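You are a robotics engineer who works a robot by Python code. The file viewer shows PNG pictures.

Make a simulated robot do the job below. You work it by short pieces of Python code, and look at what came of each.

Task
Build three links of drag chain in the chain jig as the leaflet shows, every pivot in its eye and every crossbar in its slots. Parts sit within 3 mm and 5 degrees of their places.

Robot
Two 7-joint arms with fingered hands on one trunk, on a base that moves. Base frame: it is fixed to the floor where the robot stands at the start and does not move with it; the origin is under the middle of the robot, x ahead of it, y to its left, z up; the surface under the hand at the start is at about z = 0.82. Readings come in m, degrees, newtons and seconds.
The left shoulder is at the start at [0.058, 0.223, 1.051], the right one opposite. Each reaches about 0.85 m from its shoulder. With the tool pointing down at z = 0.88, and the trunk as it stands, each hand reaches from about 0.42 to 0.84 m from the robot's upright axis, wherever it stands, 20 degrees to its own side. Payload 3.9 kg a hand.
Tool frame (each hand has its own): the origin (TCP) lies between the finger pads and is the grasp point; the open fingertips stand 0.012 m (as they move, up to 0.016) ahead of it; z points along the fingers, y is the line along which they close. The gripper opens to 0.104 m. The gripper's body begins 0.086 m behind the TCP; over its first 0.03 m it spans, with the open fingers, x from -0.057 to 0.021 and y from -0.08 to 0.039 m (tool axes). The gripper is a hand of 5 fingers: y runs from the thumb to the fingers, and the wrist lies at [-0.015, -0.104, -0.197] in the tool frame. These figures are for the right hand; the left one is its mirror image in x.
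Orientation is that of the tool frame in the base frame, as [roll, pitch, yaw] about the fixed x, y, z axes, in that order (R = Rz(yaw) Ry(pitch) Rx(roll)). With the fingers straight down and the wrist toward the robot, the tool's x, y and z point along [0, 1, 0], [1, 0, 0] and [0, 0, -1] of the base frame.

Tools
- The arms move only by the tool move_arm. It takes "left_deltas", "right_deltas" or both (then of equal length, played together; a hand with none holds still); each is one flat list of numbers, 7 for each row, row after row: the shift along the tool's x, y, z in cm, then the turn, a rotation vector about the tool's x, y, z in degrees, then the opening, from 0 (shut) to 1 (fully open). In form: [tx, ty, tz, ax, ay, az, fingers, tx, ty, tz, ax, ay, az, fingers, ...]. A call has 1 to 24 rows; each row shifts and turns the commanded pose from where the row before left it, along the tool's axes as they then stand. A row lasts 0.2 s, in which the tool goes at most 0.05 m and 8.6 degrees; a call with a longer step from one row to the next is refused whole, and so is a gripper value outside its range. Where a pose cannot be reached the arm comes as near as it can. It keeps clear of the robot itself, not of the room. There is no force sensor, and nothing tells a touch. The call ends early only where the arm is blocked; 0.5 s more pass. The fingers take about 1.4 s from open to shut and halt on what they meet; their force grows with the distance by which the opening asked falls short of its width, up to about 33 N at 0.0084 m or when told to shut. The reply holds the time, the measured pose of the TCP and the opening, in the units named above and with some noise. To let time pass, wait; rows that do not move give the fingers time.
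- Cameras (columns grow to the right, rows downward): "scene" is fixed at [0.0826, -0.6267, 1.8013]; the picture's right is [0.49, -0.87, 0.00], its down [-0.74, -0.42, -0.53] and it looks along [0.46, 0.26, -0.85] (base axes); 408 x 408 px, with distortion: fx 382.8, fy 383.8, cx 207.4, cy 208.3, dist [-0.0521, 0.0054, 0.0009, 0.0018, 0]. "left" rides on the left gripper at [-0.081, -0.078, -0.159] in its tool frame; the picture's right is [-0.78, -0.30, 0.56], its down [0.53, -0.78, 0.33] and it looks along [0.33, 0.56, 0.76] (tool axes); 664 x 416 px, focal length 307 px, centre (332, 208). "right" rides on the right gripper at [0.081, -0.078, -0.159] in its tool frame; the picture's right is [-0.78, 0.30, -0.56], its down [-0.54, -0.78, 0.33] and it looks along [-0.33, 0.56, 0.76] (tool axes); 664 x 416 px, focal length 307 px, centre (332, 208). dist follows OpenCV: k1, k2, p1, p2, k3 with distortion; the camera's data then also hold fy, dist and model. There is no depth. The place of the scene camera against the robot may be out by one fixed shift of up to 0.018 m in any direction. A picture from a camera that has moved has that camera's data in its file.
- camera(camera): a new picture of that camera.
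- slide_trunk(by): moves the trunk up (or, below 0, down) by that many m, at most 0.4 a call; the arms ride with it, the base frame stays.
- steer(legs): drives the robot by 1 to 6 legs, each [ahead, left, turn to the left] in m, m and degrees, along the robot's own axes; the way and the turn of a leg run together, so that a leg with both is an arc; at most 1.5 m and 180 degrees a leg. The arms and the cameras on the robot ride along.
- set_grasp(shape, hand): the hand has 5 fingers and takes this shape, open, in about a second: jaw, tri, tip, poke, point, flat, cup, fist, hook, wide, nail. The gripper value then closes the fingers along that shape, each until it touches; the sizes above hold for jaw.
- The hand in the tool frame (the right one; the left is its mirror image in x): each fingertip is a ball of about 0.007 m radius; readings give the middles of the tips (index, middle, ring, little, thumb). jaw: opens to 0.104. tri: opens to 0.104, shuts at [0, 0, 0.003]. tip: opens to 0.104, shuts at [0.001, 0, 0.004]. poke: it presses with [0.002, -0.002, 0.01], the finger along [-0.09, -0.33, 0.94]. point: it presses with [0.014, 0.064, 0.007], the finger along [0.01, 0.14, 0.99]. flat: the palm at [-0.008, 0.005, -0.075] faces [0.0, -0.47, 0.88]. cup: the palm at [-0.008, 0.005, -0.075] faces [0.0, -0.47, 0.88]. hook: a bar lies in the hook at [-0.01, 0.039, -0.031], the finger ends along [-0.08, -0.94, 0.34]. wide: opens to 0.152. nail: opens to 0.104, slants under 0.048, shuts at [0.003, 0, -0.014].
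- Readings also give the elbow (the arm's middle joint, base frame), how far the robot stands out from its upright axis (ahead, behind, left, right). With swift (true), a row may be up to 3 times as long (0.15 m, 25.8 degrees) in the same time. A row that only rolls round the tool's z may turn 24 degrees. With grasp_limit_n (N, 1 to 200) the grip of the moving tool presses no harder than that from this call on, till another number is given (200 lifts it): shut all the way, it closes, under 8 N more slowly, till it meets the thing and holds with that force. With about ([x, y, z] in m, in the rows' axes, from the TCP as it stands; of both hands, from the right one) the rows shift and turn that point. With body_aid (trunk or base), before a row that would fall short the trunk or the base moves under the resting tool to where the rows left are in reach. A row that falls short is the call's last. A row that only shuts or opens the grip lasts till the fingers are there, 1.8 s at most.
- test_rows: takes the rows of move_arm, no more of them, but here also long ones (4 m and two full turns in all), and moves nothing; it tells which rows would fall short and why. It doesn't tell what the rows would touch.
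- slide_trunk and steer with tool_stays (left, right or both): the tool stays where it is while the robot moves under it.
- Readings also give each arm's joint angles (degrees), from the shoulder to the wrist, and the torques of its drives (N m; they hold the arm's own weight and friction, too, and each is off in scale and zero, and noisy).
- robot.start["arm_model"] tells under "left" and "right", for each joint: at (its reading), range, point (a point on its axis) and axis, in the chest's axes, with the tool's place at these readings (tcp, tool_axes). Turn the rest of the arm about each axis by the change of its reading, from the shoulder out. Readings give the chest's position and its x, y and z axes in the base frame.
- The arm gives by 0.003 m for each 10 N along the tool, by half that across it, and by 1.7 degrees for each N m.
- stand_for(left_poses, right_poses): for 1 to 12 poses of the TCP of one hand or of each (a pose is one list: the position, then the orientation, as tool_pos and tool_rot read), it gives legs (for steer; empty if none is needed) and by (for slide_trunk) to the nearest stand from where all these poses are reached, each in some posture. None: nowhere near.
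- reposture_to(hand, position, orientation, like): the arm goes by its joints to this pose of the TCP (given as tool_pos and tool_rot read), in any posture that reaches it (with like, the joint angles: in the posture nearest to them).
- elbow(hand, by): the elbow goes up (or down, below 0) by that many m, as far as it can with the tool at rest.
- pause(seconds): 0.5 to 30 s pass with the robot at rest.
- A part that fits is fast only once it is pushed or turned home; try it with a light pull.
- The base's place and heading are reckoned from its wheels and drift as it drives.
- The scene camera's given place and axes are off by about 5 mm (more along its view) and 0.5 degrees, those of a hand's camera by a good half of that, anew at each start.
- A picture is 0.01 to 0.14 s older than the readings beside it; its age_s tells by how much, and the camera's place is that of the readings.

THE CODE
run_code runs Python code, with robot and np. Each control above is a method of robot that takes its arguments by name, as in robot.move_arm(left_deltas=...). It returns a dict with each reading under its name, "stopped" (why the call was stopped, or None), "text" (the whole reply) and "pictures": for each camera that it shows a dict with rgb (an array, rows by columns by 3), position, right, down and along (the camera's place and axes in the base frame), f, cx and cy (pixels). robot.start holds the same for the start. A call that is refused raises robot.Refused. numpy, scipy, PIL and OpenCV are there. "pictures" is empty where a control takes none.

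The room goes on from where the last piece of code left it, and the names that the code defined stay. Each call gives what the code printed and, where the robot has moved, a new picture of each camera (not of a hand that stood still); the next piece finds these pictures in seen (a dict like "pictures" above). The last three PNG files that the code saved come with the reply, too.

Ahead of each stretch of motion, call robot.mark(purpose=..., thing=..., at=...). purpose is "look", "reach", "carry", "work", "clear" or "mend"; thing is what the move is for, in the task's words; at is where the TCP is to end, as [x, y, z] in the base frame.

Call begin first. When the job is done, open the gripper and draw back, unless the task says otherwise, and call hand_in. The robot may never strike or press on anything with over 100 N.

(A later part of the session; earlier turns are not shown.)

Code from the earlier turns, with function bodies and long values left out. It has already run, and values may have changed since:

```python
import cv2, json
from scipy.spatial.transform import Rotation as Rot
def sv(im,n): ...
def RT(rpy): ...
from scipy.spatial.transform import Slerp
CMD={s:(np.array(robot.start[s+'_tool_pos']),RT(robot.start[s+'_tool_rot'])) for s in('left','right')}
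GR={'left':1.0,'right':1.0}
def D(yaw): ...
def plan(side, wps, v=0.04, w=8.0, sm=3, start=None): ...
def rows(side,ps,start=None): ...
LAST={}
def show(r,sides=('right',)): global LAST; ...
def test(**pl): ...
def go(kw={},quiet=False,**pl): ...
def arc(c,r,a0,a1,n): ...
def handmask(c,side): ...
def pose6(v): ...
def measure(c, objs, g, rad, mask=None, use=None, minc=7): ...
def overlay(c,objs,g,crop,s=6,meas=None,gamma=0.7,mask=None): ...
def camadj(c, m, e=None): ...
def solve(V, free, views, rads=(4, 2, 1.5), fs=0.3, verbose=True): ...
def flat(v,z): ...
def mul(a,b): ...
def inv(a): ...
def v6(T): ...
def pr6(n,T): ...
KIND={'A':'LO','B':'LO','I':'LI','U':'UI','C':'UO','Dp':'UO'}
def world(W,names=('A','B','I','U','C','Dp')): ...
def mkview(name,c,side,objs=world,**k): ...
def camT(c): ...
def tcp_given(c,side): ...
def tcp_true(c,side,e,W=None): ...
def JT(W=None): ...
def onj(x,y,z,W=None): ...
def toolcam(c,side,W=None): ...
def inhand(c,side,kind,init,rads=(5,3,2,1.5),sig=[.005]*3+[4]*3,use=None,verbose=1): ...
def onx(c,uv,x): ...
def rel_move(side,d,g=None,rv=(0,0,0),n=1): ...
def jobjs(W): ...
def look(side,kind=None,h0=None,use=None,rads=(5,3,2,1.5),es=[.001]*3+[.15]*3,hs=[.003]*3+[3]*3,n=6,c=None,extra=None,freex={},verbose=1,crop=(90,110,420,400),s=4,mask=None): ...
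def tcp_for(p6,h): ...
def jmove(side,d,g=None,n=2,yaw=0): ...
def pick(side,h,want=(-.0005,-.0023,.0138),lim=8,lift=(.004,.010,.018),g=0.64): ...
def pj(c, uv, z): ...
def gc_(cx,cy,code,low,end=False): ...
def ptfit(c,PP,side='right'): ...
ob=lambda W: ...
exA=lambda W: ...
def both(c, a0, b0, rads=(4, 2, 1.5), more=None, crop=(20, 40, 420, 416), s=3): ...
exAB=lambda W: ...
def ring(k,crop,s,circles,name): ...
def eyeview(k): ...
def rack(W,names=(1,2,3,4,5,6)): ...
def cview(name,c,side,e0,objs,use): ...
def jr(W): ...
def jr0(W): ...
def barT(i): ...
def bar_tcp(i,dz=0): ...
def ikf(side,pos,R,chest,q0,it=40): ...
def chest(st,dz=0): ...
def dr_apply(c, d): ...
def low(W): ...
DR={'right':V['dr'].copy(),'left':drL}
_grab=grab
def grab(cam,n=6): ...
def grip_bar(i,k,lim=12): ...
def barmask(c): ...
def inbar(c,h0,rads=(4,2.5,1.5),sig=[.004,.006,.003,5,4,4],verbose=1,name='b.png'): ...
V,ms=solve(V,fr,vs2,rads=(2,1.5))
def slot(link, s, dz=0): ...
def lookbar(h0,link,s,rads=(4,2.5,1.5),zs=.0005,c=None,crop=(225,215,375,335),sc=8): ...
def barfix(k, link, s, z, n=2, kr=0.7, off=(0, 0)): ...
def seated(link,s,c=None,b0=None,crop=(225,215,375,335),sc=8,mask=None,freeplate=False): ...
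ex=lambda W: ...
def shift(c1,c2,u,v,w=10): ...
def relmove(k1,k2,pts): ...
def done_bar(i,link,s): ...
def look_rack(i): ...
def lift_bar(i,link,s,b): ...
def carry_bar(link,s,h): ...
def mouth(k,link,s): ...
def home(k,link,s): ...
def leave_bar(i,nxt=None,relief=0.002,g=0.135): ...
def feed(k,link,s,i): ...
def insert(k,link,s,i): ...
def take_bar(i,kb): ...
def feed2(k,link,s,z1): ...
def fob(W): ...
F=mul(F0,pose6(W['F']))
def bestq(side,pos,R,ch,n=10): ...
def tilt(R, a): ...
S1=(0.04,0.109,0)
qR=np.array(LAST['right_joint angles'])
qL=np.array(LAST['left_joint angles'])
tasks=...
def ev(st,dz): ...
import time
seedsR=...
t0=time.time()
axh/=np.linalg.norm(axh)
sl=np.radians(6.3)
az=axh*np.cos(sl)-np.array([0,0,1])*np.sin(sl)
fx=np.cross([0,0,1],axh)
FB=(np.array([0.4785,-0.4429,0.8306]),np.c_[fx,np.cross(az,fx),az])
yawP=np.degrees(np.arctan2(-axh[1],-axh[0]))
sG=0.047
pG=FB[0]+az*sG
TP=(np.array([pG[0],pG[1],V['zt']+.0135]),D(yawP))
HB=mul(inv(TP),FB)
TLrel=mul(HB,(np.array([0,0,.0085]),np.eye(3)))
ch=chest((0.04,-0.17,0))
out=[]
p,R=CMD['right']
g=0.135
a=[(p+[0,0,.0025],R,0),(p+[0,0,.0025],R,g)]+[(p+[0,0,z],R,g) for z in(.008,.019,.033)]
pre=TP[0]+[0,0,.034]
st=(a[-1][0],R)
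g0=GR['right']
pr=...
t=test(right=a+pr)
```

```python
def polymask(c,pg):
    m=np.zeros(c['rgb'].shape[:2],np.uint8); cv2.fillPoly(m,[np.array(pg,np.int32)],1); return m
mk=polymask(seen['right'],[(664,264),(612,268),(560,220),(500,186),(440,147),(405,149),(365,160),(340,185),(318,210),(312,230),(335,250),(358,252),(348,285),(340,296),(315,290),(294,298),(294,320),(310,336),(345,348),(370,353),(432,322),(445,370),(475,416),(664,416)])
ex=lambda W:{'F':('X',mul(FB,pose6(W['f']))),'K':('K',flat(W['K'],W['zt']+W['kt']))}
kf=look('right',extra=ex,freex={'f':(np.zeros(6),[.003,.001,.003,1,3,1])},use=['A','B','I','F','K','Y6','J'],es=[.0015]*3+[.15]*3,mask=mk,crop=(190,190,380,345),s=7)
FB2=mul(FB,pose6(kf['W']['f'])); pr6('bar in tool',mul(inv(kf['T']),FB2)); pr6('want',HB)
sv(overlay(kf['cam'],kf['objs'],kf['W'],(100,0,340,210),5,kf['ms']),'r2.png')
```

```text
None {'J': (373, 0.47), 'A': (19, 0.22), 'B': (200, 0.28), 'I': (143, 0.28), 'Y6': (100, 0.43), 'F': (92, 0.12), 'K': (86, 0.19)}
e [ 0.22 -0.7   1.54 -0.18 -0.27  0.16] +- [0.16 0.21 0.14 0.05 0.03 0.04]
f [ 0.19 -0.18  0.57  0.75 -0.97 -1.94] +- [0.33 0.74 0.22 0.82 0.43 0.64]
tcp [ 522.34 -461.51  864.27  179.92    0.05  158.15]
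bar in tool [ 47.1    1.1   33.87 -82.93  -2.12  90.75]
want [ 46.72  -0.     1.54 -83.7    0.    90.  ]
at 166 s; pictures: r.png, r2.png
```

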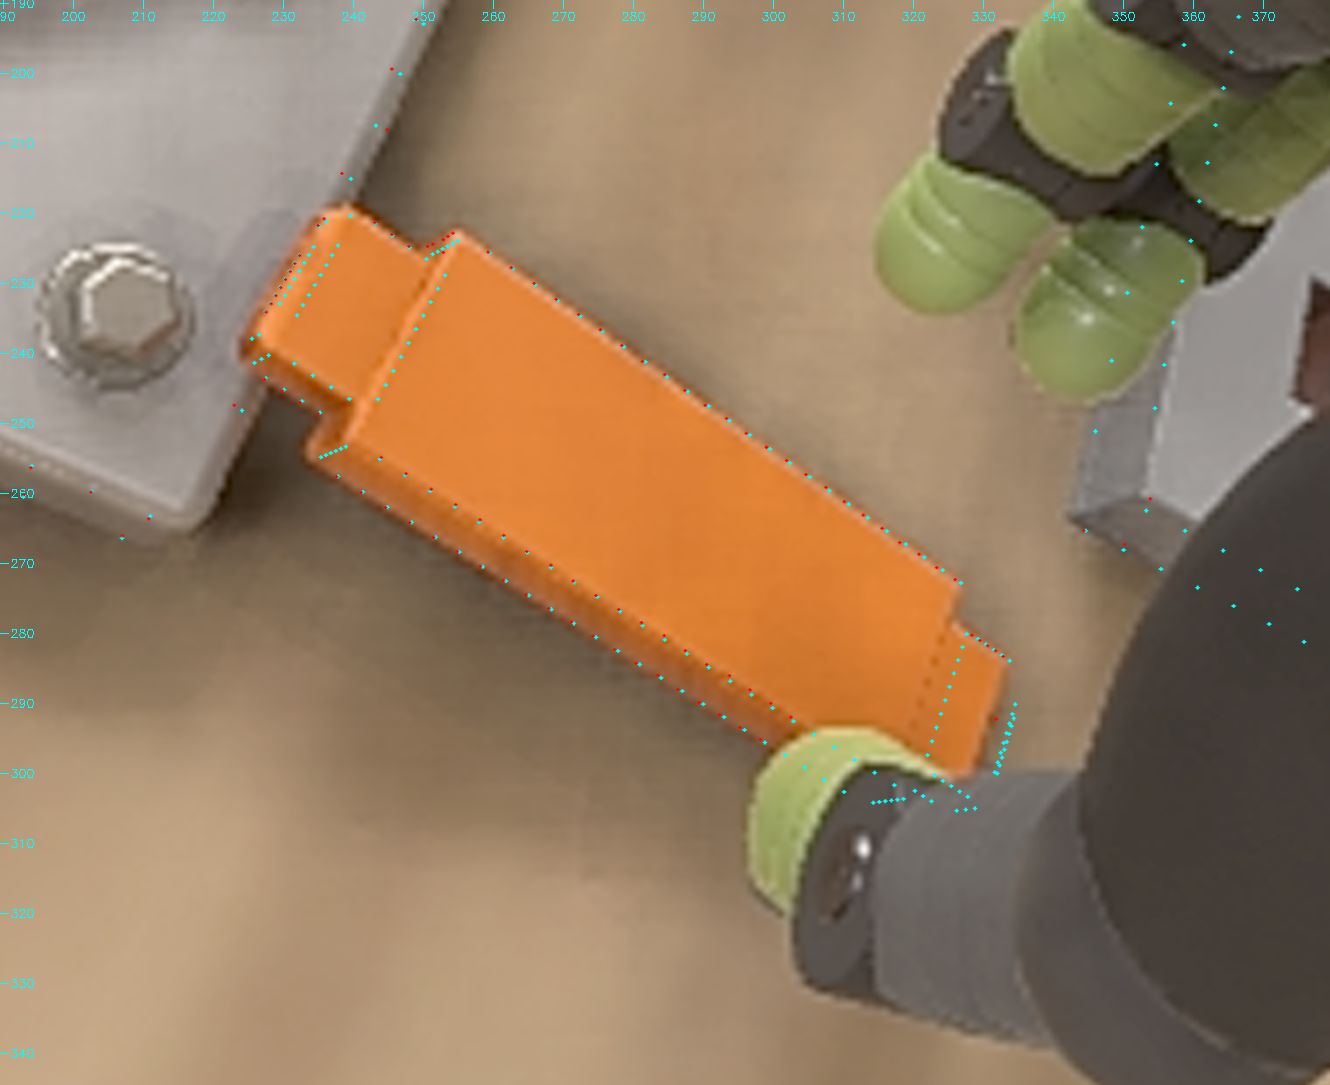

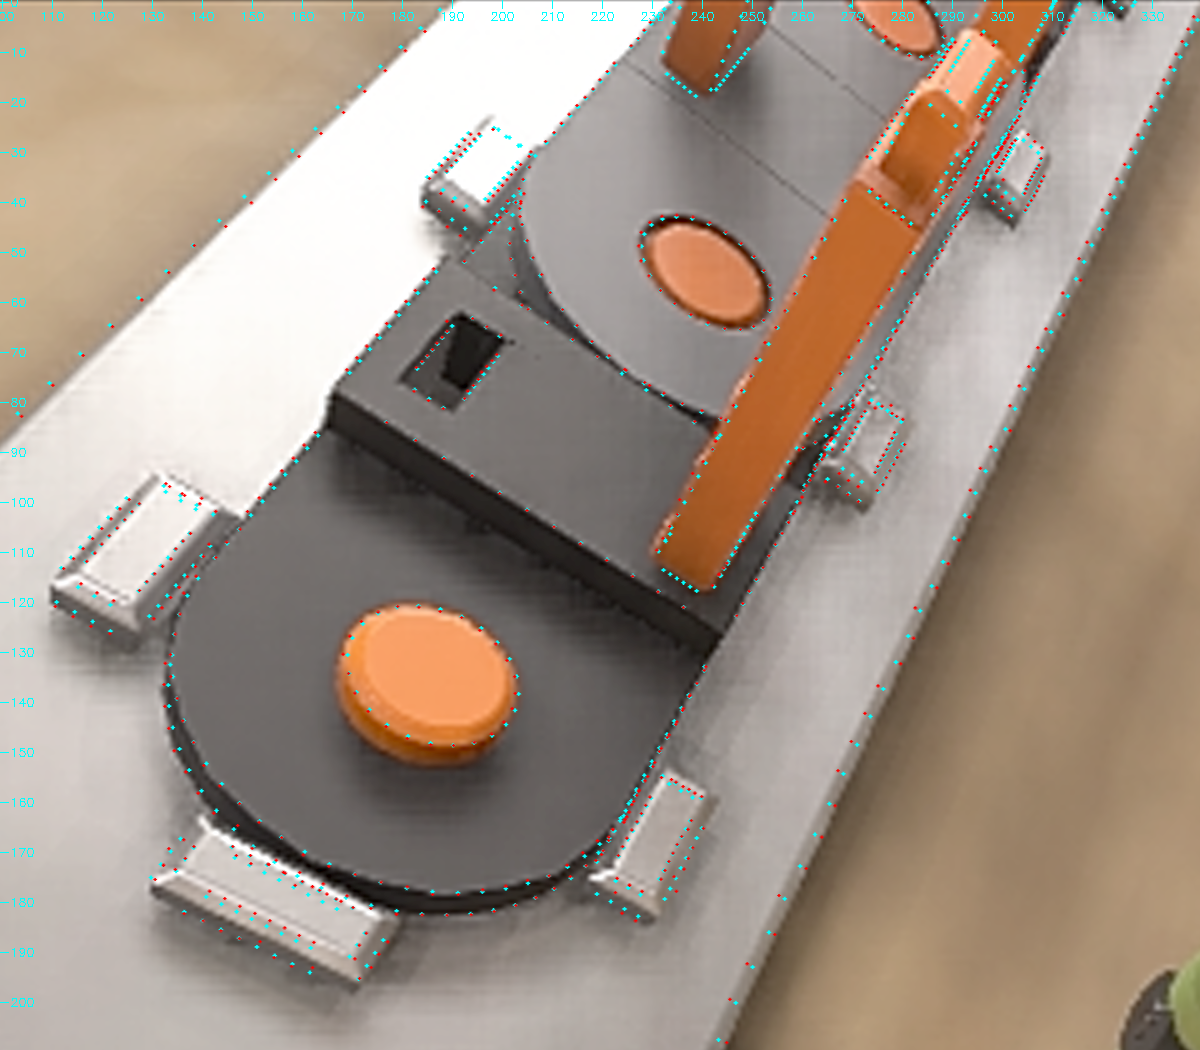

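```python
p,R=CMD['right']; d=R@np.array([.0041,.0011,.034]); R2=R@RT([0,0,0.7])
a=[(p+d*f,R2,0.37) for f in(.3,.6,.8,.93,1)]
r=go(right=a)
mk=polymask(seen['right'],[(664,264),(612,268),(560,220),(500,186),(440,147),(405,149),(365,160),(340,185),(318,210),(312,232),(335,252),(358,252),(348,285),(340,294),(315,288),(294,296),(294,320),(310,336),(345,348),(370,353),(432,322),(445,370),(475,416),(664,416)])
ex=lambda W:{'F':('X',mul(FB2,pose6(W['f']))),'K':('K',flat(W['K'],W['zt']+W['kt']))}
kf=look('right',extra=ex,freex={'f':(np.zeros(6),[.001,.001,.001,1,1,1])},use=['B','I','F','K','Y6','J'],es=[.0015]*3+[.15]*3,mask=mk,crop=(200,180,390,345),s=7)
FB3=mul(FB2,pose6(kf['W']['f'])); pr6('bar in tool',mul(inv(kf['T']),FB3))
```

```text
t 167.6 stopped None
right [0.5189, -0.4574, 0.8323] [179.8, 0.2, 157.3] err mm [-0.1  1.5  2. ] deg [ 0.1 -0.2 -0.1] gap 0.0386
  q [-55.1, 113.1, 38.6, 47.8, 154.1, -81.6, -101.5] tq [9.26, 7.67, 4.46, -2.63, 0.61, -0.12, 0.02]
  tips [[0.0085, 0.0262, 0.0035], [-0.0094, 0.026, 0.004], [-0.0248, -0.0072, -0.0562], [-0.0362, -0.008, -0.0618], [0.0006, -0.0279, 0.0026]]
None {'J': (325, 0.5), 'B': (182, 0.34), 'I': (81, 0.29), 'Y6': (49, 0.19), 'F': (80, 0.1), 'K': (89, 0.21)}
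e [ 0.37 -0.06  0.2  -0.01 -0.3   0.41] +- [0.15 0.2  0.14 0.05 0.03 0.04]
f [-0.36 -0.02 -0.91  0.5  -0.01 -0.86] +- [0.36 0.63 0.22 0.71 0.44 0.54]
tcp [ 518.44 -458.33  830.66  179.89   -0.26  157.44]
bar in tool [ 43.16  -1.23   0.39 -82.73  -3.    89.97]
at 168 s; pictures: scene, right, r.png
```

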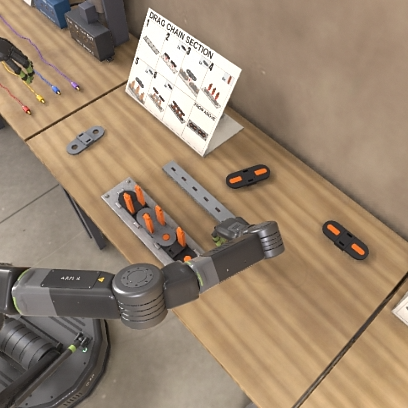

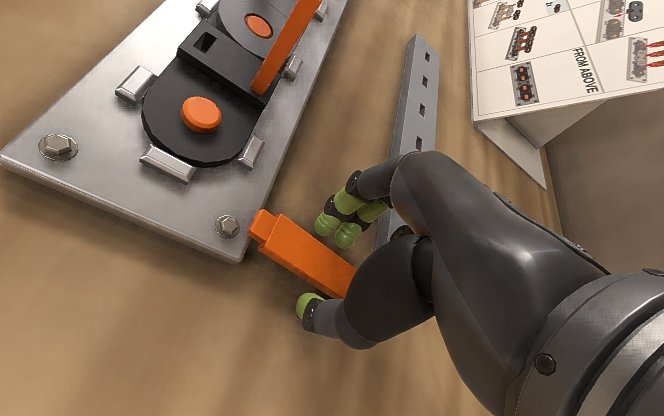

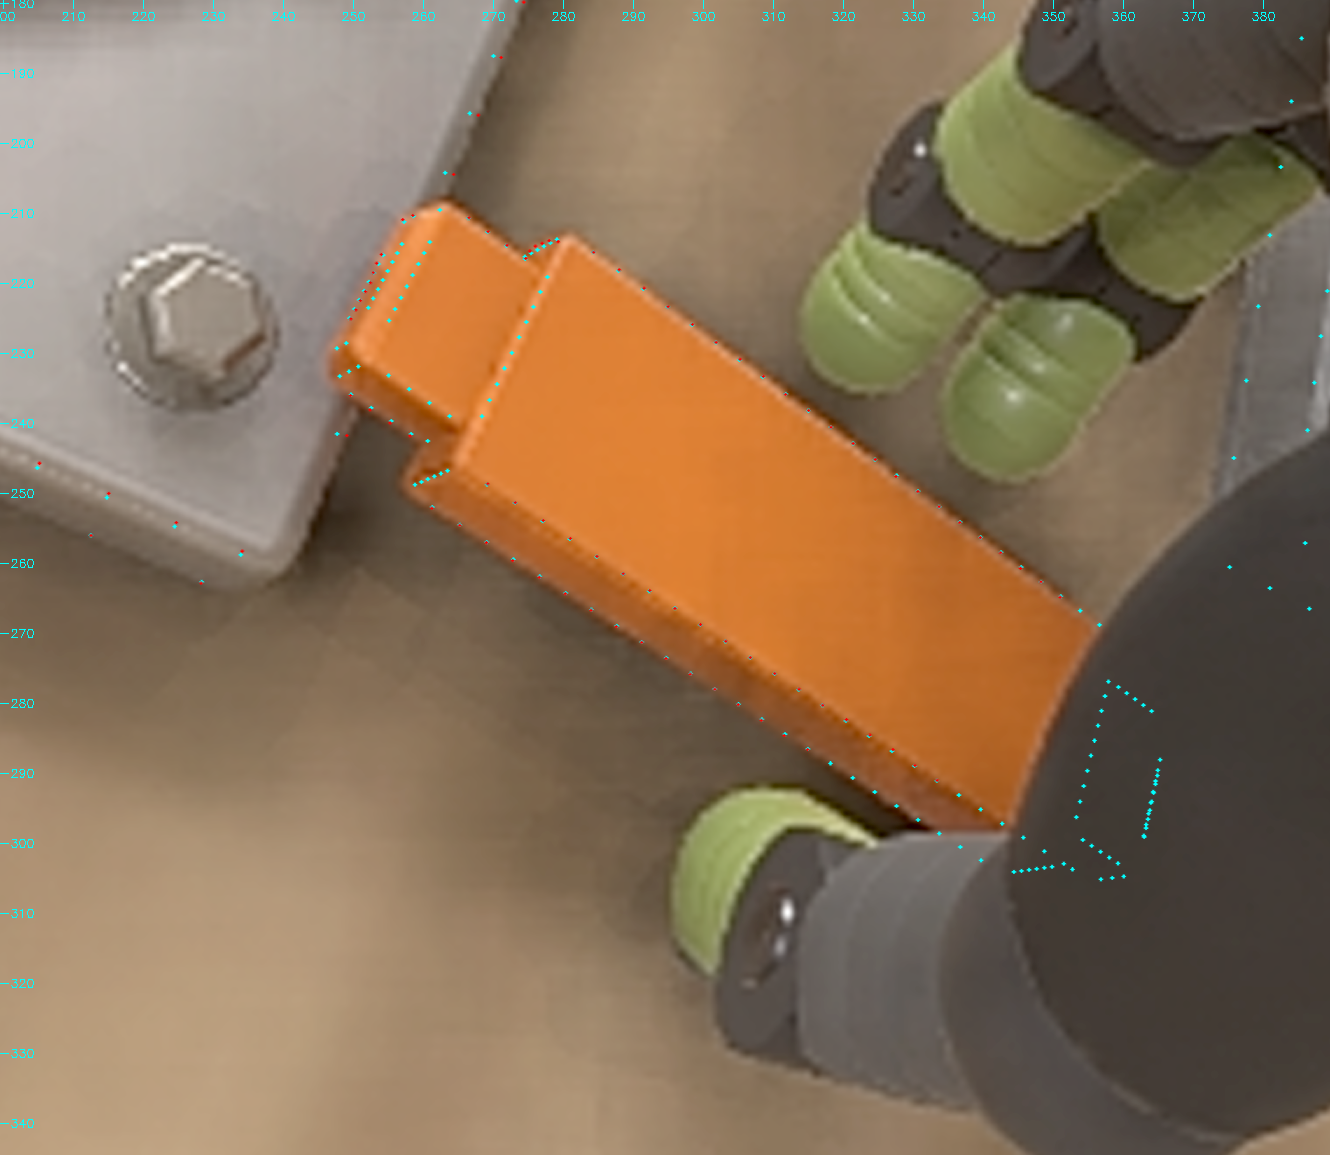

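```python
a=rel_move('right',[0,-.0007,.0012],0.34,n=1); p,R=a[-1][:2]
r=go(right=a+[(p,R,0)],kw=dict(grasp_limit_n=6))
c=grab('right',6)
mk=polymask(c,[(664,264),(612,268),(560,220),(500,186),(440,147),(405,149),(365,160),(340,190),(318,215),(308,238),(335,262),(352,262),(347,283),(335,283),(318,277),(298,285),(296,310),(310,330),(345,342),(370,345),(432,322),(445,370),(475,416),(664,416)])
def inbar2(c,side,h0,mask,sig=[.003,.002,.003,4,4,4],rads=(4,2.5,1.5),crop=(230,190,380,330),s=8,name='b.png'):
    W=dict(V); W['H']=np.zeros(6); ct=toolcam(c,side); T0=h0 if isinstance(h0,tuple) else pose6(h0)
    v=dict(cam=lambda W:ct,objs=lambda W:{'H':('X',mul(T0,pose6(W['H'])))},mask=mask)
    W,ms=solve(W,{'H':(W['H'],sig)},[v],rads,verbose=0)
    if name: sv(overlay(ct,v['objs'](W),W,crop,s,ms[0]),name)
    return mul(T0,pose6(W['H']))
HB1=inbar2(c,'right',mul(inv(kf['T']),FB3),mk); pr6('bar in hand',HB1)
```

```text
t 168.5 stopped None
right [0.5182, -0.4565, 0.8308] [179.8, 0.1, 157.3] err mm [0.  2.5 1.3] deg [-0.1 -0.4 -0.1] gap 0.0301
  q [-55.3, 113.2, 38.7, 47.8, 154.2, -81.6, -101.7] tq [9.35, 6.64, 4.46, -3.04, 0.23, 0.05, -0.1]
  tips [[0.0074, 0.0198, 0.0023], [-0.0089, 0.0203, 0.0027], [-0.0255, -0.0065, -0.06], [-0.0351, -0.0074, -0.0661], [0.001, -0.0178, 0.0019]]
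bar in hand [ 43.04  -0.65  -0.98 -82.95  -3.32  87.18]
at 169 s; pictures: scene, right, b.png
```

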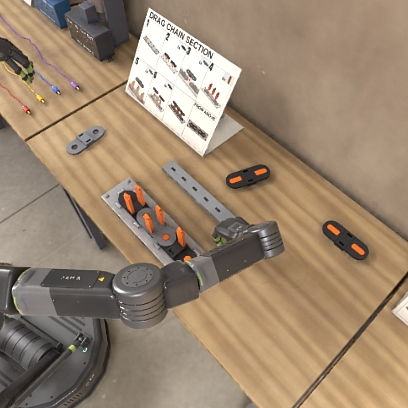

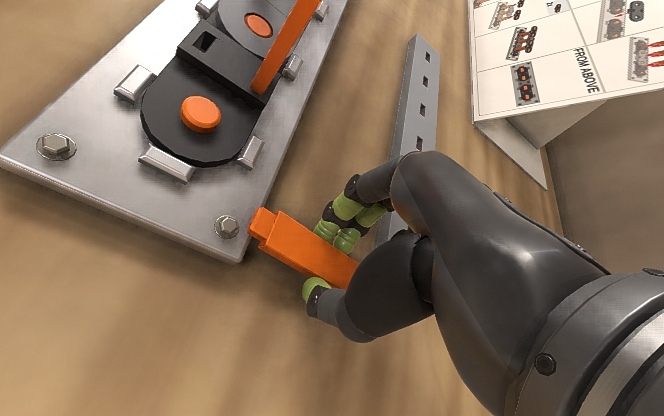

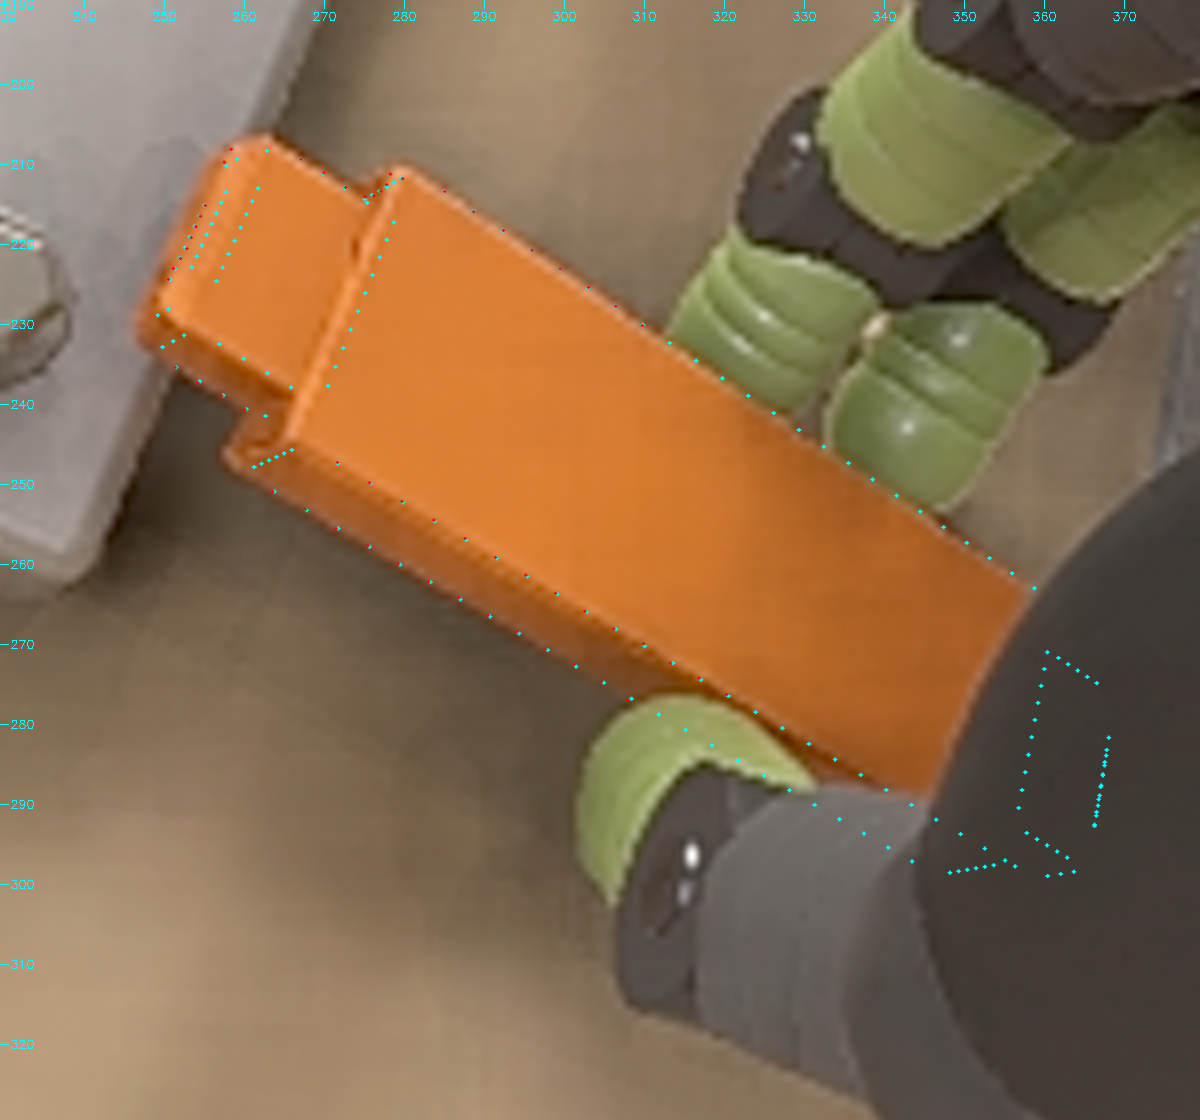

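```python
p,R=CMD['right']
r=go(right=[(p+[0,0,z],R,0) for z in(.002,.007,.015,.025)])
c=grab('right',6); HB2=inbar2(c,'right',HB1,mk); pr6('bar in hand',HB2)
```

```text
t 170.4 stopped None
right [0.516, -0.4573, 0.8549] [179.9, 0.1, 157.3] err mm [-2.2  1.7  0.4] deg [-0.1 -0.3 -0.1] gap 0.0241
  q [-51.1, 112.8, 38.4, 48.5, 152.0, -83.6, -99.2] tq [11.06, 9.15, 5.64, -2.86, 0.78, -0.1, 0.11]
  tips [[0.0086, 0.0172, 0.0031], [-0.0081, 0.0182, 0.0026], [-0.0257, -0.004, -0.0649], [-0.0368, -0.0053, -0.0706], [-0.0003, -0.0172, 0.0015]]
bar in hand [ 44.47  -1.65  -1.1  -81.39  -3.15  86.43]
at 170 s; pictures: scene, right, b.png
```

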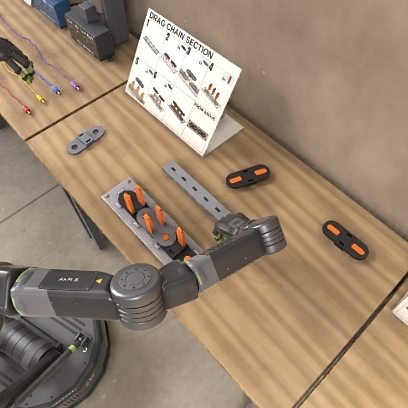

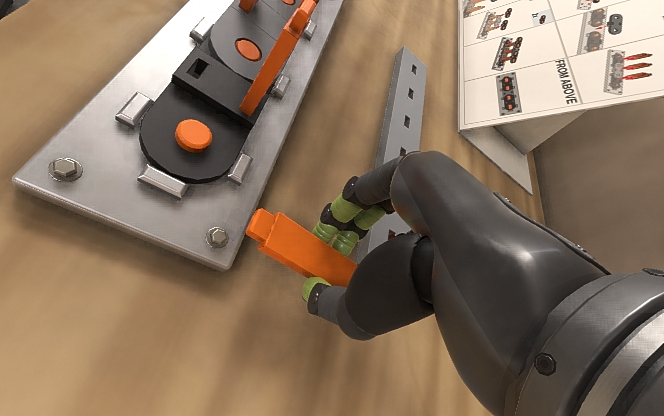

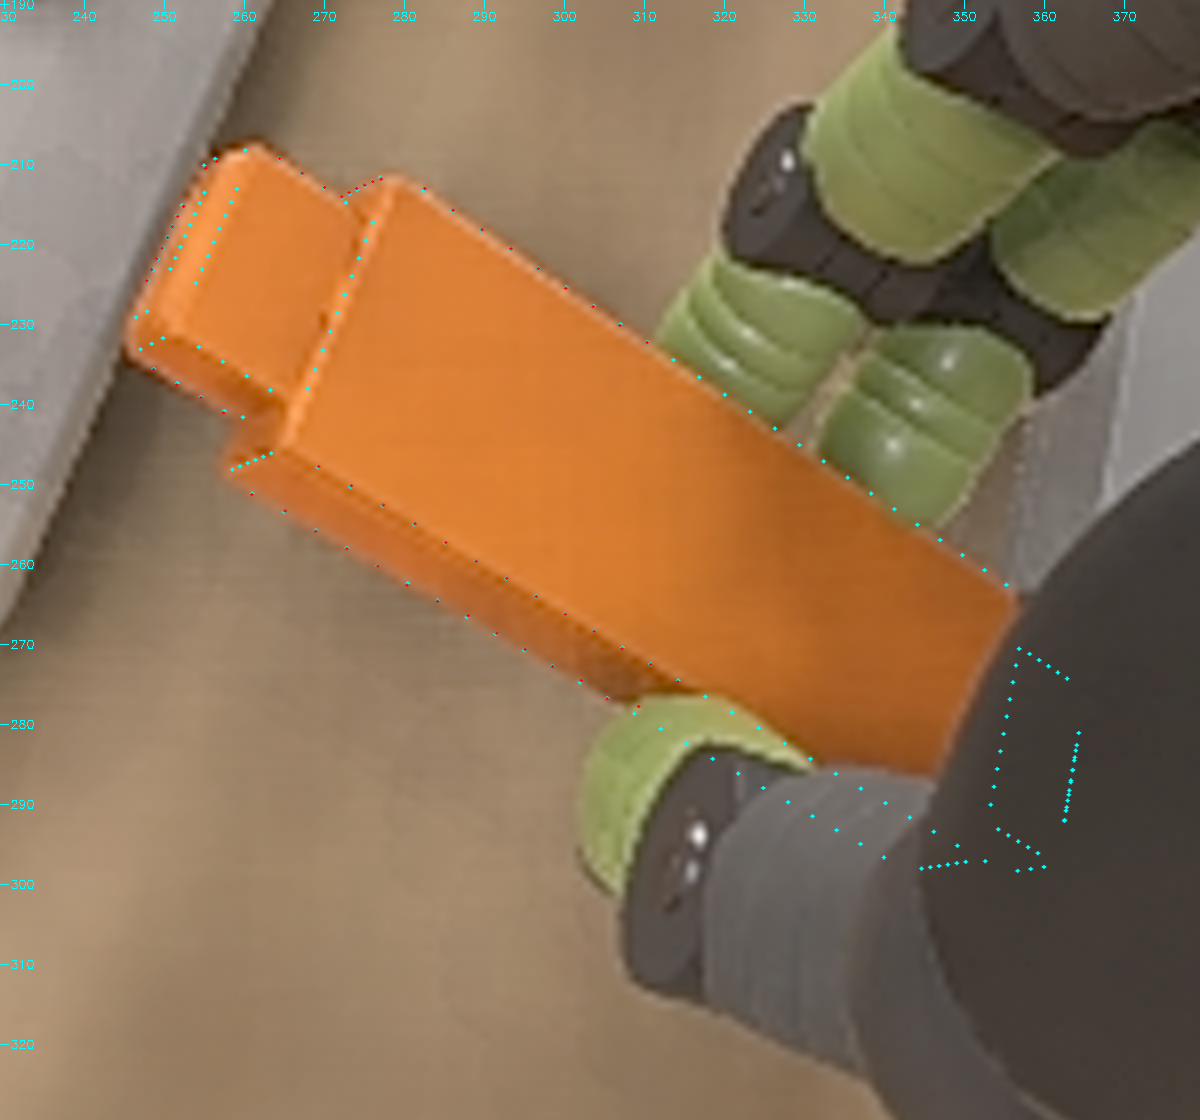

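```python
qR=np.array(LAST['right_joint angles'])
TLrel=mul(HB2,(np.array([0,0,.007]),np.eye(3)))
out=[]
for st in((0.04,-0.17,0),(0.04,-0.2,0)):
 ch=chest(st)
 for p in([0.52,-0.46,0.90],[0.55,-0.42,0.91]):
  for psi in(75,90,105,120):
    for phi in(50,62,72):
        RR=tilt(D(psi),phi); TL=mul((np.array(p),RR),TLrel)
        aa=[(round(m) if e<2e-3 else -99,np.round(q).astype(int).tolist()) for q,e,m in[ikf('right',np.array(p),RR,ch,q0,30) for q0 in(qR,seedsR[2])]]
        q,e,m=ikf('left',TL[0],TL[1],ch,qL,30); b=(round(m) if e<2e-3 else -99,np.round(q).astype(int).tolist())
        out.append((min(max(aa)[0],b[0]),st[1],p,psi,phi,aa,b))
out.sort(key=lambda a:-a[0])
for o in out[:22]: print(o)
```

```text
(33, -0.2, [0.55, -0.42, 0.91], 105, 50, [(11, [-53, 112, 51, 101, 153, -34, -6]), (33, [93, 72, -87, 101, 131, -41, 10])], (34, [82, 11, -68, 95, 63, -41, 10]))
(31, -0.2, [0.55, -0.42, 0.91], 90, 50, [(29, [-37, 110, 34, 113, 134, -15, 21]), (31, [102, 77, -97, 113, 107, -28, 41])], (31, [81, 8, -63, 82, 93, -46, -27]))
(29, -0.17, [0.55, -0.42, 0.91], 105, 50, [(9, [-52, 109, 50, 98, 155, -38, -9]), (30, [91, 74, -83, 98, 134, -46, 6])], (29, [84, 6, -71, 90, 61, -39, 13]))
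(28, -0.2, [0.52, -0.46, 0.9], 90, 50, [(30, [-28, 99, 25, 114, 131, -23, 18]), (30, [96, 86, -92, 114, 117, -30, 28])], (28, [83, 5, -69, 84, 88, -40, -19]))
(28, -0.2, [0.52, -0.46, 0.9], 105, 50, [(12, [-48, 104, 45, 103, 152, -38, -9]), (28, [90, 80, -85, 103, 136, -44, 3])], (29, [83, 6, -73, 95, 53, -40, 21]))
(28, -0.2, [0.55, -0.42, 0.91], 120, 50, [(2, [-61, 118, 58, 88, 162, -51, -21]), (28, [85, 64, -74, 88, 136, -60, -3])], (32, [83, 9, -72, 102, 35, -51, 42]))
(27, -0.17, [0.55, -0.42, 0.91], 90, 50, [(27, [-38, 105, 36, 110, 137, -21, 16]), (34, [99, 80, -94, 110, 116, -31, 31])], (27, [84, 4, -66, 77, 94, -43, -27]))
(27, -0.17, [0.55, -0.42, 0.91], 120, 50, [(2, [-61, 116, 57, 84, 162, -56, -23]), (27, [84, 66, -72, 84, 137, -64, -7])], (27, [86, 4, -75, 98, 34, -50, 45]))
(27, -0.2, [0.55, -0.42, 0.91], 90, 62, [(5, [-57, 104, 52, 110, 159, -17, -3]), (31, [87, 79, -87, 110, 133, -22, 19])], (27, [91, 4, -69, 76, 93, -53, -21]))
(24, -0.17, [0.52, -0.46, 0.9], 105, 50, [(10, [-47, 102, 44, 99, 154, -43, -13]), (25, [87, 81, -82, 99, 139, -48, -2])], (24, [86, 1, -76, 90, 52, -38, 24]))
(24, -0.2, [0.52, -0.46, 0.9], 120, 50, [(3, [-57, 111, 53, 90, 161, -55, -24]), (24, [83, 71, -75, 91, 140, -62, -9])], (26, [85, 3, -77, 102, 29, -54, 50]))
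(23, -0.17, [0.52, -0.46, 0.9], 90, 50, [(31, [-26, 95, 26, 111, 133, -29, 13]), (33, [94, 88, -91, 111, 125, -33, 19])], (23, [85, 0, -71, 79, 88, -38, -19]))
(22, -0.17, [0.55, -0.42, 0.91], 90, 62, [(3, [-56, 101, 51, 106, 161, -23, -6]), (24, [82, 81, -81, 106, 140, -27, 11])], (22, [92, -1, -71, 71, 93, -52, -21]))
(21, -0.17, [0.52, -0.46, 0.9], 120, 50, [(2, [-57, 110, 52, 86, 162, -59, -26]), (22, [83, 73, -75, 86, 142, -66, -13])], (21, [86, -2, -78, 96, 28, -53, 52]))
(21, -0.2, [0.55, -0.42, 0.91], 75, 50, [(17, [-19, 130, 4, 123, 138, 14, 38]), (21, [100, 80, -96, 123, 64, -29, 91])], (25, [84, 2, -61, 64, 114, -60, -54]))
(21, -0.2, [0.55, -0.42, 0.91], 75, 62, [(22, [-29, 111, 17, 122, 137, 9, 30]), (22, [99, 82, -101, 122, 59, -13, 99])], (21, [92, -2, -66, 61, 108, -64, -47]))
(20, -0.17, [0.55, -0.42, 0.91], 75, 50, [(23, [-16, 124, 1, 121, 125, 8, 47]), (23, [100, 83, -95, 121, 74, -28, 79])], (20, [85, -3, -61, 59, 113, -59, -55]))
(20, -0.2, [0.55, -0.42, 0.91], 105, 62, [(-5, [-64, 110, 59, 97, 169, -38, -17]), (20, [78, 72, -74, 97, 144, -43, 2])], (29, [92, 6, -72, 87, 71, -50, 10]))
(19, -0.2, [0.52, -0.46, 0.9], 75, 50, [(19, [-28, 92, 29, 125, 74, -24, 78]), (19, [94, 89, -92, 125, 74, -26, 77])], (22, [83, -1, -64, 67, 110, -54, -49]))
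(19, -0.2, [0.55, -0.42, 0.91], 120, 62, [(-8, [-69, 119, 62, 82, 172, -57, -24]), (19, [77, 62, -68, 82, 145, -64, -6])], (28, [95, 5, -76, 94, 52, -57, 38]))
(18, -0.17, [0.55, -0.42, 0.91], 120, 62, [(-9, [-69, 117, 62, 78, 173, -62, -26]), (18, [77, 63, -68, 78, 146, -68, -9])], (23, [97, 0, -79, 88, 52, -55, 39]))
(18, -0.2, [0.52, -0.46, 0.9], 90, 62, [(6, [-48, 96, 42, 111, 158, -24, -7]), (18, [83, 86, -86, 111, 146, -26, 3])], (23, [92, 0, -73, 78, 88, -49, -14]))
at 170 s; pictures: none, as the robot has not moved
```

```python
p,R=CMD['right']; PH=np.array([0.52,-0.46,0.888]); RH=tilt(D(92),50)
Rm=Slerp([0,1],Rot.from_matrix([R,RH]))(0.35).as_matrix()
pr=plan('right',[(np.array([.519,-.46,.88]),Rm,0),(PH,RH,0)],v=0.02,w=6.5,sm=3)
t=test(right=pr)
if 'every row' in t['text']:
    robot.mark(purpose='mend',thing='fallen crossbar: turn it up for the hand-over',at=PH.tolist()); r=go(right=pr)
    c=grab('right',6); HB3=inbar2(c,'right',HB2,mk); pr6('bar in hand',HB3)
```

```text
15 rows: right hand would fall short: row 10 (row 10: joint 1, 5 at its end (1 is at the shoulder); short by 0.003 m and 6.0 degrees; another posture of the arm reaches the last pose; with body_aid the robot looks for a place from which the rows are in reach)
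right fingertips at the last pose, as now bent (base frame): [[0.536, -0.449, 0.892], [0.538, -0.461, 0.88], [0.517, -0.524, 0.911], [0.516, -0.537, 0.905], [0.502, -0.457, 0.886]]
at 170 s; pictures: scene
```

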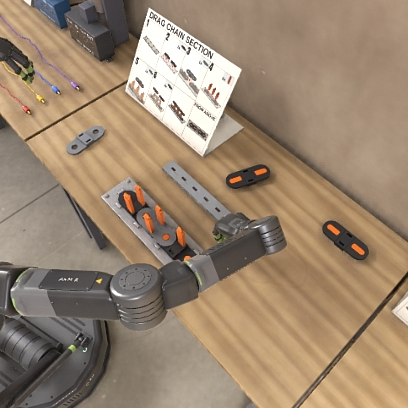

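```python
for psi,phi in[(92,0),(92,15),(92,25),(85,30),(85,40),(80,45)]:
    Rt_=tilt(D(psi),phi); pr=plan('right',[(np.array([.52,-.46,.88]),Rt_,0)],v=0.02,w=6.5,sm=3)
    t=robot.test_rows(right_deltas=rows('right',pr)); print(psi,phi,t['text'][:110].replace('\n',' '))
    q=qR.copy()
    for p_,R_,_ in pr: q,e,m=ikf('right',p_,R_,chest(S1),q,9)
    o=[(round(m),np.round(q).astype(int).tolist())]
    for y in np.linspace(.109,-.18,13)[1:]:
        q,e,m=ikf('right',p_,R_,chest((.04,y,0)),q,9); o.append((round(m),np.round(q).astype(int).tolist()))
    for R_ in Slerp([0,1],Rot.from_matrix([Rt_,RH]))(np.linspace(0,1,6)).as_matrix(): q,e,m=ikf('right',p_,R_,chest((.04,y,0)),q,9)
    print('   ',[a[0] for a in o],o[0][1],o[-1][1],round(m),np.round(q))
```

```text
92 0 every row is in reach right fingertips at the last pose, as now bent (base frame): [[0.536, -0.449, 0.875], [0
    [50, 51, 47, 43, 39, 36, 32, 29, 27, 24, 22, 21, 19] [-16, 90, 31, 87, 93, -58, -6] [-29, 119, 34, 125, 69, -50, 66] 26 [-40.  97.  36. 110. 137. -27.   6.]
92 15 every row is in reach right fingertips at the last pose, as now bent (base frame): [[0.536, -0.448, 0.878], [0
    [43, 45, 47, 47, 48, 44, 40, 36, 33, 30, 27, 25, 23] [-23, 93, 32, 75, 118, -58, -17] [-25, 111, 29, 121, 80, -39, 56] 26 [-39.  97.  34. 110. 138. -27.   6.]
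92 25 every row is in reach right fingertips at the last pose, as now bent (base frame): [[0.536, -0.448, 0.88], [0.
    [29, 35, 39, 41, 42, 43, 43, 41, 37, 34, 31, 28, 26] [-34, 96, 36, 66, 135, -61, -25] [-25, 106, 27, 118, 92, -33, 46] 25 [-38.  97.  34. 110. 139. -26.   5.]
85 30 every row is in reach right fingertips at the last pose, as now bent (base frame): [[0.538, -0.45, 0.881], [0.
    [31, 37, 40, 42, 42, 42, 43, 39, 35, 32, 29, 26, 23] [-31, 93, 36, 68, 133, -58, -17] [-26, 102, 28, 121, 84, -33, 58] 25 [-38.  97.  33. 110. 139. -26.   5.]
85 40 every row is in reach right fingertips at the last pose, as now bent (base frame): [[0.538, -0.451, 0.883], [0
    [14, 20, 25, 30, 35, 37, 38, 38, 39, 35, 32, 29, 26] [-46, 96, 44, 60, 150, -62, -25] [-27, 97, 27, 118, 97, -27, 46] 25 [-37.  97.  33. 110. 139. -26.   5.]
80 45 every row is in reach right fingertips at the last pose, as now bent (base frame): [[0.538, -0.453, 0.883], [0
    [12, 18, 24, 30, 35, 36, 37, 37, 37, 34, 30, 27, 24] [-47, 93, 45, 62, 152, -59, -21] [-28, 93, 28, 120, 90, -25, 56] 25 [-37.  97.  32. 110. 139. -26.   5.]
at 170 s; pictures: scene
```

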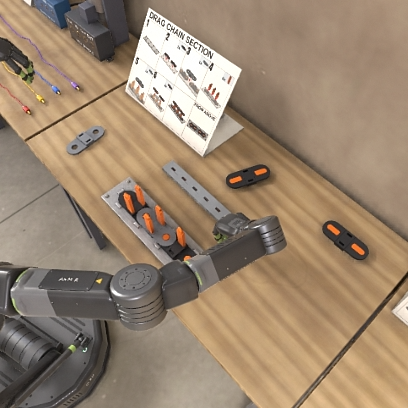

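```python
p,R=CMD['right']; R1_=tilt(D(90),32)
Rm=Slerp([0,1],Rot.from_matrix([R,R1_]))(0.35).as_matrix()
pr=plan('right',[(np.array([.519,-.46,.875]),Rm,0),(PH,R1_,0)],v=0.02,w=6.5,sm=3)
t=test(right=pr)
if 'every row' in t['text']:
    robot.mark(purpose='mend',thing='fallen crossbar: turn it up for the hand-over',at=PH.tolist()); r=go(right=pr)
    c=grab('right',6); HB3=inbar2(c,'right',HB2,mk); pr6('bar in hand',HB3)
```

```text
14 rows: every row is in reach
right fingertips at the last pose, as now bent (base frame): [[0.536, -0.449, 0.889], [0.537, -0.464, 0.881], [0.514, -0.514, 0.93], [0.513, -0.527, 0.929], [0.501, -0.457, 0.886]]
t 173.5 stopped None
right [0.5191, -0.4582, 0.8877] [179.6, -31.9, 90.1] err mm [-0.9  1.8 -0.3] deg [-0.1 -0.3 -0.1] gap 0.0246
  q [-28.5, 96.5, 30.3, 63.9, 142.6, -62.8, -25.1] tq [8.49, 14.3, 7.19, -1.32, 0.79, 0.37, 0.05]
  tips [[0.0077, 0.0184, 0.0045], [-0.0081, 0.0182, 0.0026], [-0.0257, -0.004, -0.0649], [-0.0368, -0.0053, -0.0706], [0.0015, -0.0173, 0.0026]]
bar in hand [ 44.27  -0.3    0.11 -81.84  -3.25  87.82]
at 173 s; pictures: scene, right, b.png
```

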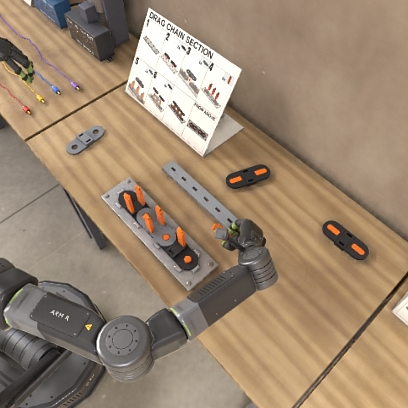

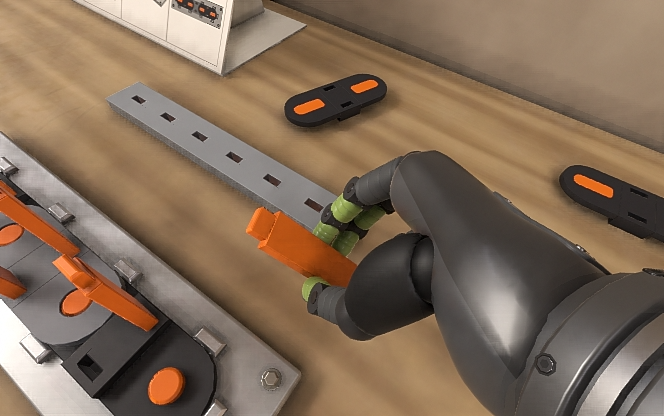

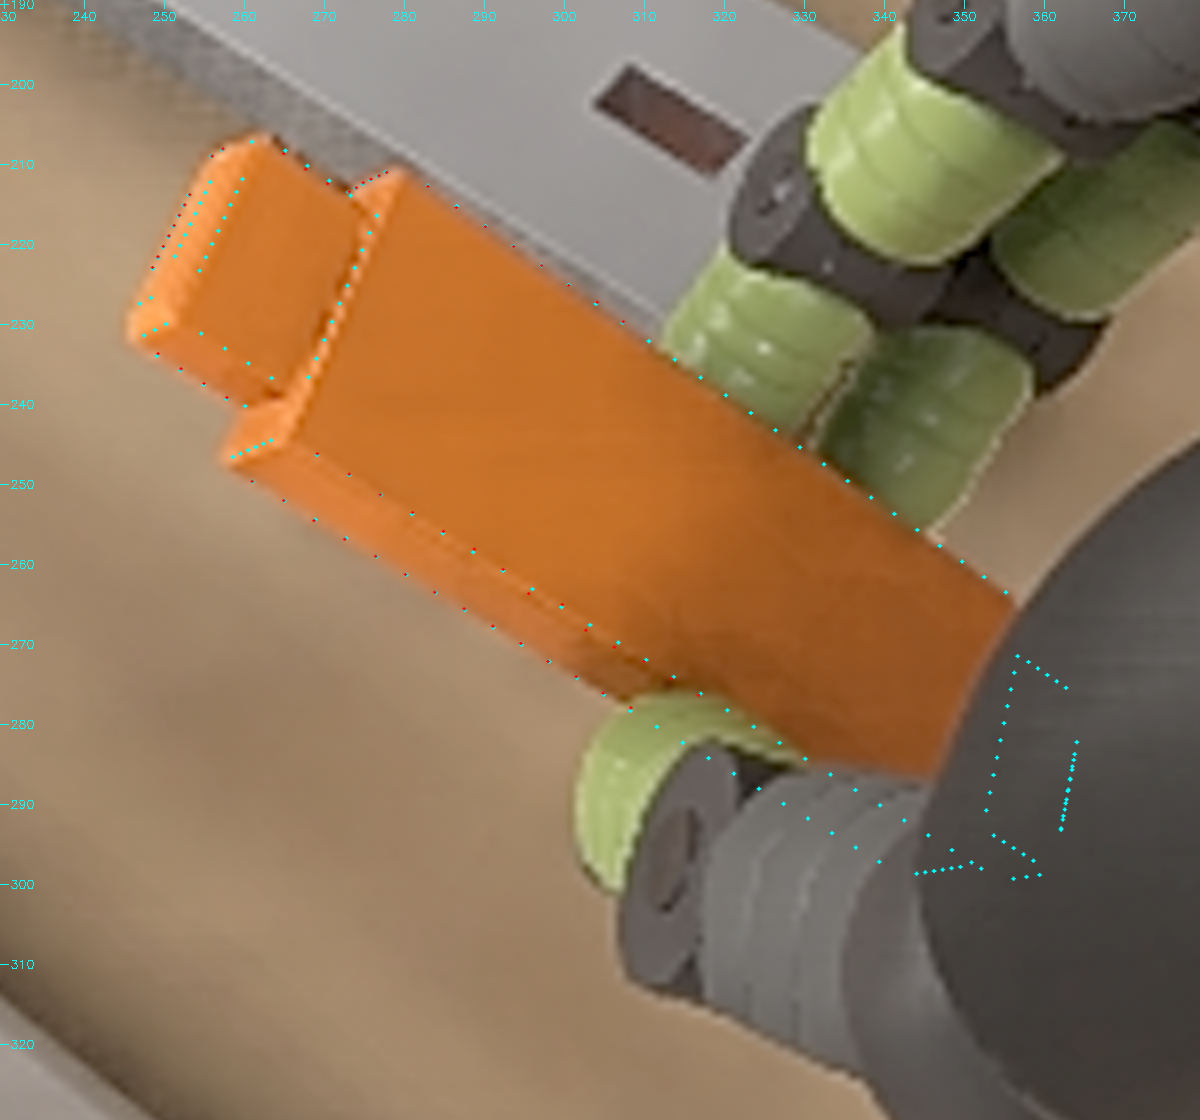

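```python
robot.mark(purpose='mend',thing='fallen crossbar: bring the left hand within reach',at=PH.tolist())
r=robot.steer(legs=[[0,-0.288,0]],tool_stays='right'); show(r); print(r['text'][:300]); print(r['robot x, y, heading'],r['chest position'],r['left_tool_pos'],r['left_tool_rot'],r['left_joint angles'])
r=robot.set_grasp(shape='tri',hand='left'); LAST=r; print(r['left_finger_gap'],r['left_fingertips'])
```

```text
t 179.9 stopped None
right [0.5218, -0.455, 0.8884] [179.7, -32.0, 90.1] err mm [1.8 5.  0.4] deg [ 0.  -0.3 -0.1] gap 0.0219
  q [-25.2, 100.5, 29.5, 118.3, 96.4, -33.2, 43.5] tq [8.16, 10.49, 7.25, -1.16, -0.06, 0.99, 0.09]
  tips [[0.0093, 0.0171, 0.0044], [-0.0091, 0.0178, 0.0033], [-0.0257, -0.004, -0.0649], [-0.0368, -0.0053, -0.0706], [0.0016, -0.0174, 0.0025]]
t: 179.9
left_tool_pos: [0.5589, -0.0128, 1.0795]
left_tool_rot: [179.9, 0.0, 30.0]
left_finger_gap: 0.1036
left_shape: jaw
left_fingertips: [[-0.0056, 0.0574, 0.0023], [0.0109, 0.0595, 0.0046], [0.0282, 0.0601, -0.0002], [0.0431, 0.0572, -0.0189], [-0.0005, -0.0578, 0.002]]
left_joint angles: [104.
[0.0399, -0.1767, 0.1] [0.0626, -0.1758, 1.0551] [0.5589, -0.0128, 1.0795] [179.9, 0.0, 30.0] [104.1, 40.7, -52.3, 88.8, 99.0, -93.7, -7.2]
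0.1019 [[-0.0082, 0.058, 0.0034], [0.0087, 0.0585, 0.0038], [0.025, -0.0073, -0.0531], [0.0372, -0.0088, -0.0569], [-0.0005, -0.0578, 0.002]]
at 181 s; pictures: scene, right, left
```

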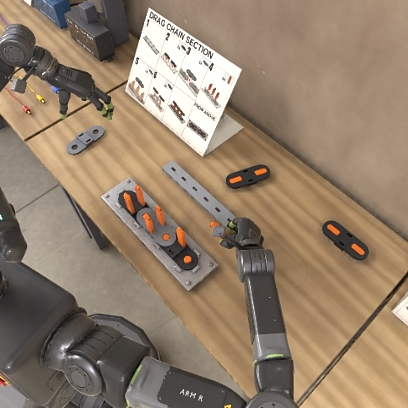

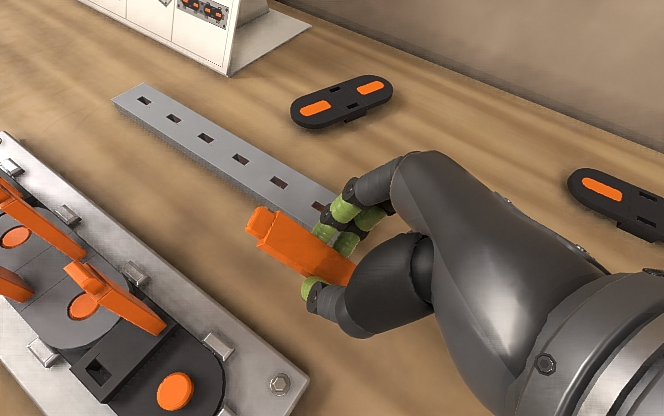

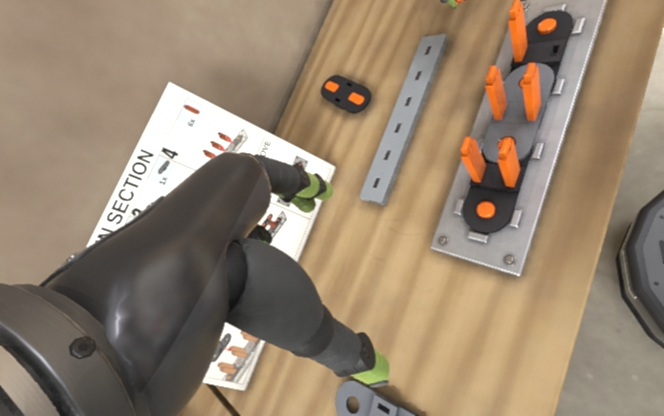

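```python
def allobj(W):
    o=jobjs(W); o['K']=('K',flat(W['K'],W['zt']+W['kt']))
    for n in('U','C','Dp'):
        if n not in GONE: o[n]=(KIND[n],flat(W[n],W['zt']))
    return o
GONE=set()
def redrift(side,mask=None,rads=(8,5,3,2,1.5),use=None,crop=(0,0,664,416),s=2):
    c=_grab(side,8); W=dict(V); W['d']=DR[side].copy(); W['e']=np.zeros(6)
    v=dict(cam=lambda W:camadj(dr_apply(c,W['d']),W['m'+side],W['e']),objs=allobj,mask=handmask(c,side) if mask is None else mask,use=use)
    W,ms=solve(W,{'d':(W['d'],[.01,.01,1]),'e':(0,[.0007,.0007,.0015,.15,.15,.15])},[v],rads)
    sv(overlay(v['cam'](W),allobj(W),W,crop,s,ms[0]),side[0]+'.png'); DR[side]=W['d']
    CMD[side]=tcp_true(dr_apply(c,W['d']),side,W['e'],W); pr6('tcp',CMD[side]); return W
mkR=mk.copy(); cv2.fillPoly(mkR,[np.array([(240,235),(258,200),(285,205),(360,260),(340,300),(300,285)],np.int32)],1)
W=redrift('right',mkR); W=redrift('left'); print(DR)
GR['left']=1.0
```

```text
None {'J': (292, 0.44), 'A': (67, 0.2), 'B': (176, 0.25), 'I': (157, 0.29), 'Y1': (13, 0.31), 'Y3': (60, 0.54), 'Y4': (22, 0.63), 'Y6': (92, 0.51), 'K': (116, 0.57), 'C': (263, 0.19), 'Dp': (172, 0.18)}
d [-0.15  0.45  0.09] +- [0.98 0.71 0.15]
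e [-0.04  0.31  2.01  0.15  0.05 -0.02] +- [0.7  0.66 0.47 0.02 0.09 0.12]
tcp [ 521.09 -453.14  887.19  179.48  -31.71   90.39]
None {'J': (493, 0.4), 'A': (155, 0.29), 'B': (159, 0.26), 'I': (168, 0.29), 'Y1': (102, 0.27), 'Y2': (96, 0.53), 'Y3': (101, 0.17), 'Y4': (98, 0.31), 'Y6': (86, 0.51), 'K': (153, 0.33), 'U': (98, 0.32), 'C': (265, 0.36)}
d [-2.43  2.28  0.14] +- [1.1  0.78 0.15]
e [ 0.33  0.21  1.95  0.23 -0.16 -0.09] +- [0.66 0.69 0.59 0.09 0.06 0.11]
tcp [ 558.25  -11.77 1077.84  179.74   -0.23   30.19]
{'right': array([-0.00015421,  0.00045324,  0.08810092]), 'left': array([-0.00243065,  0.00228444,  0.14276625])}
at 181 s; pictures: r.png, l.png
```

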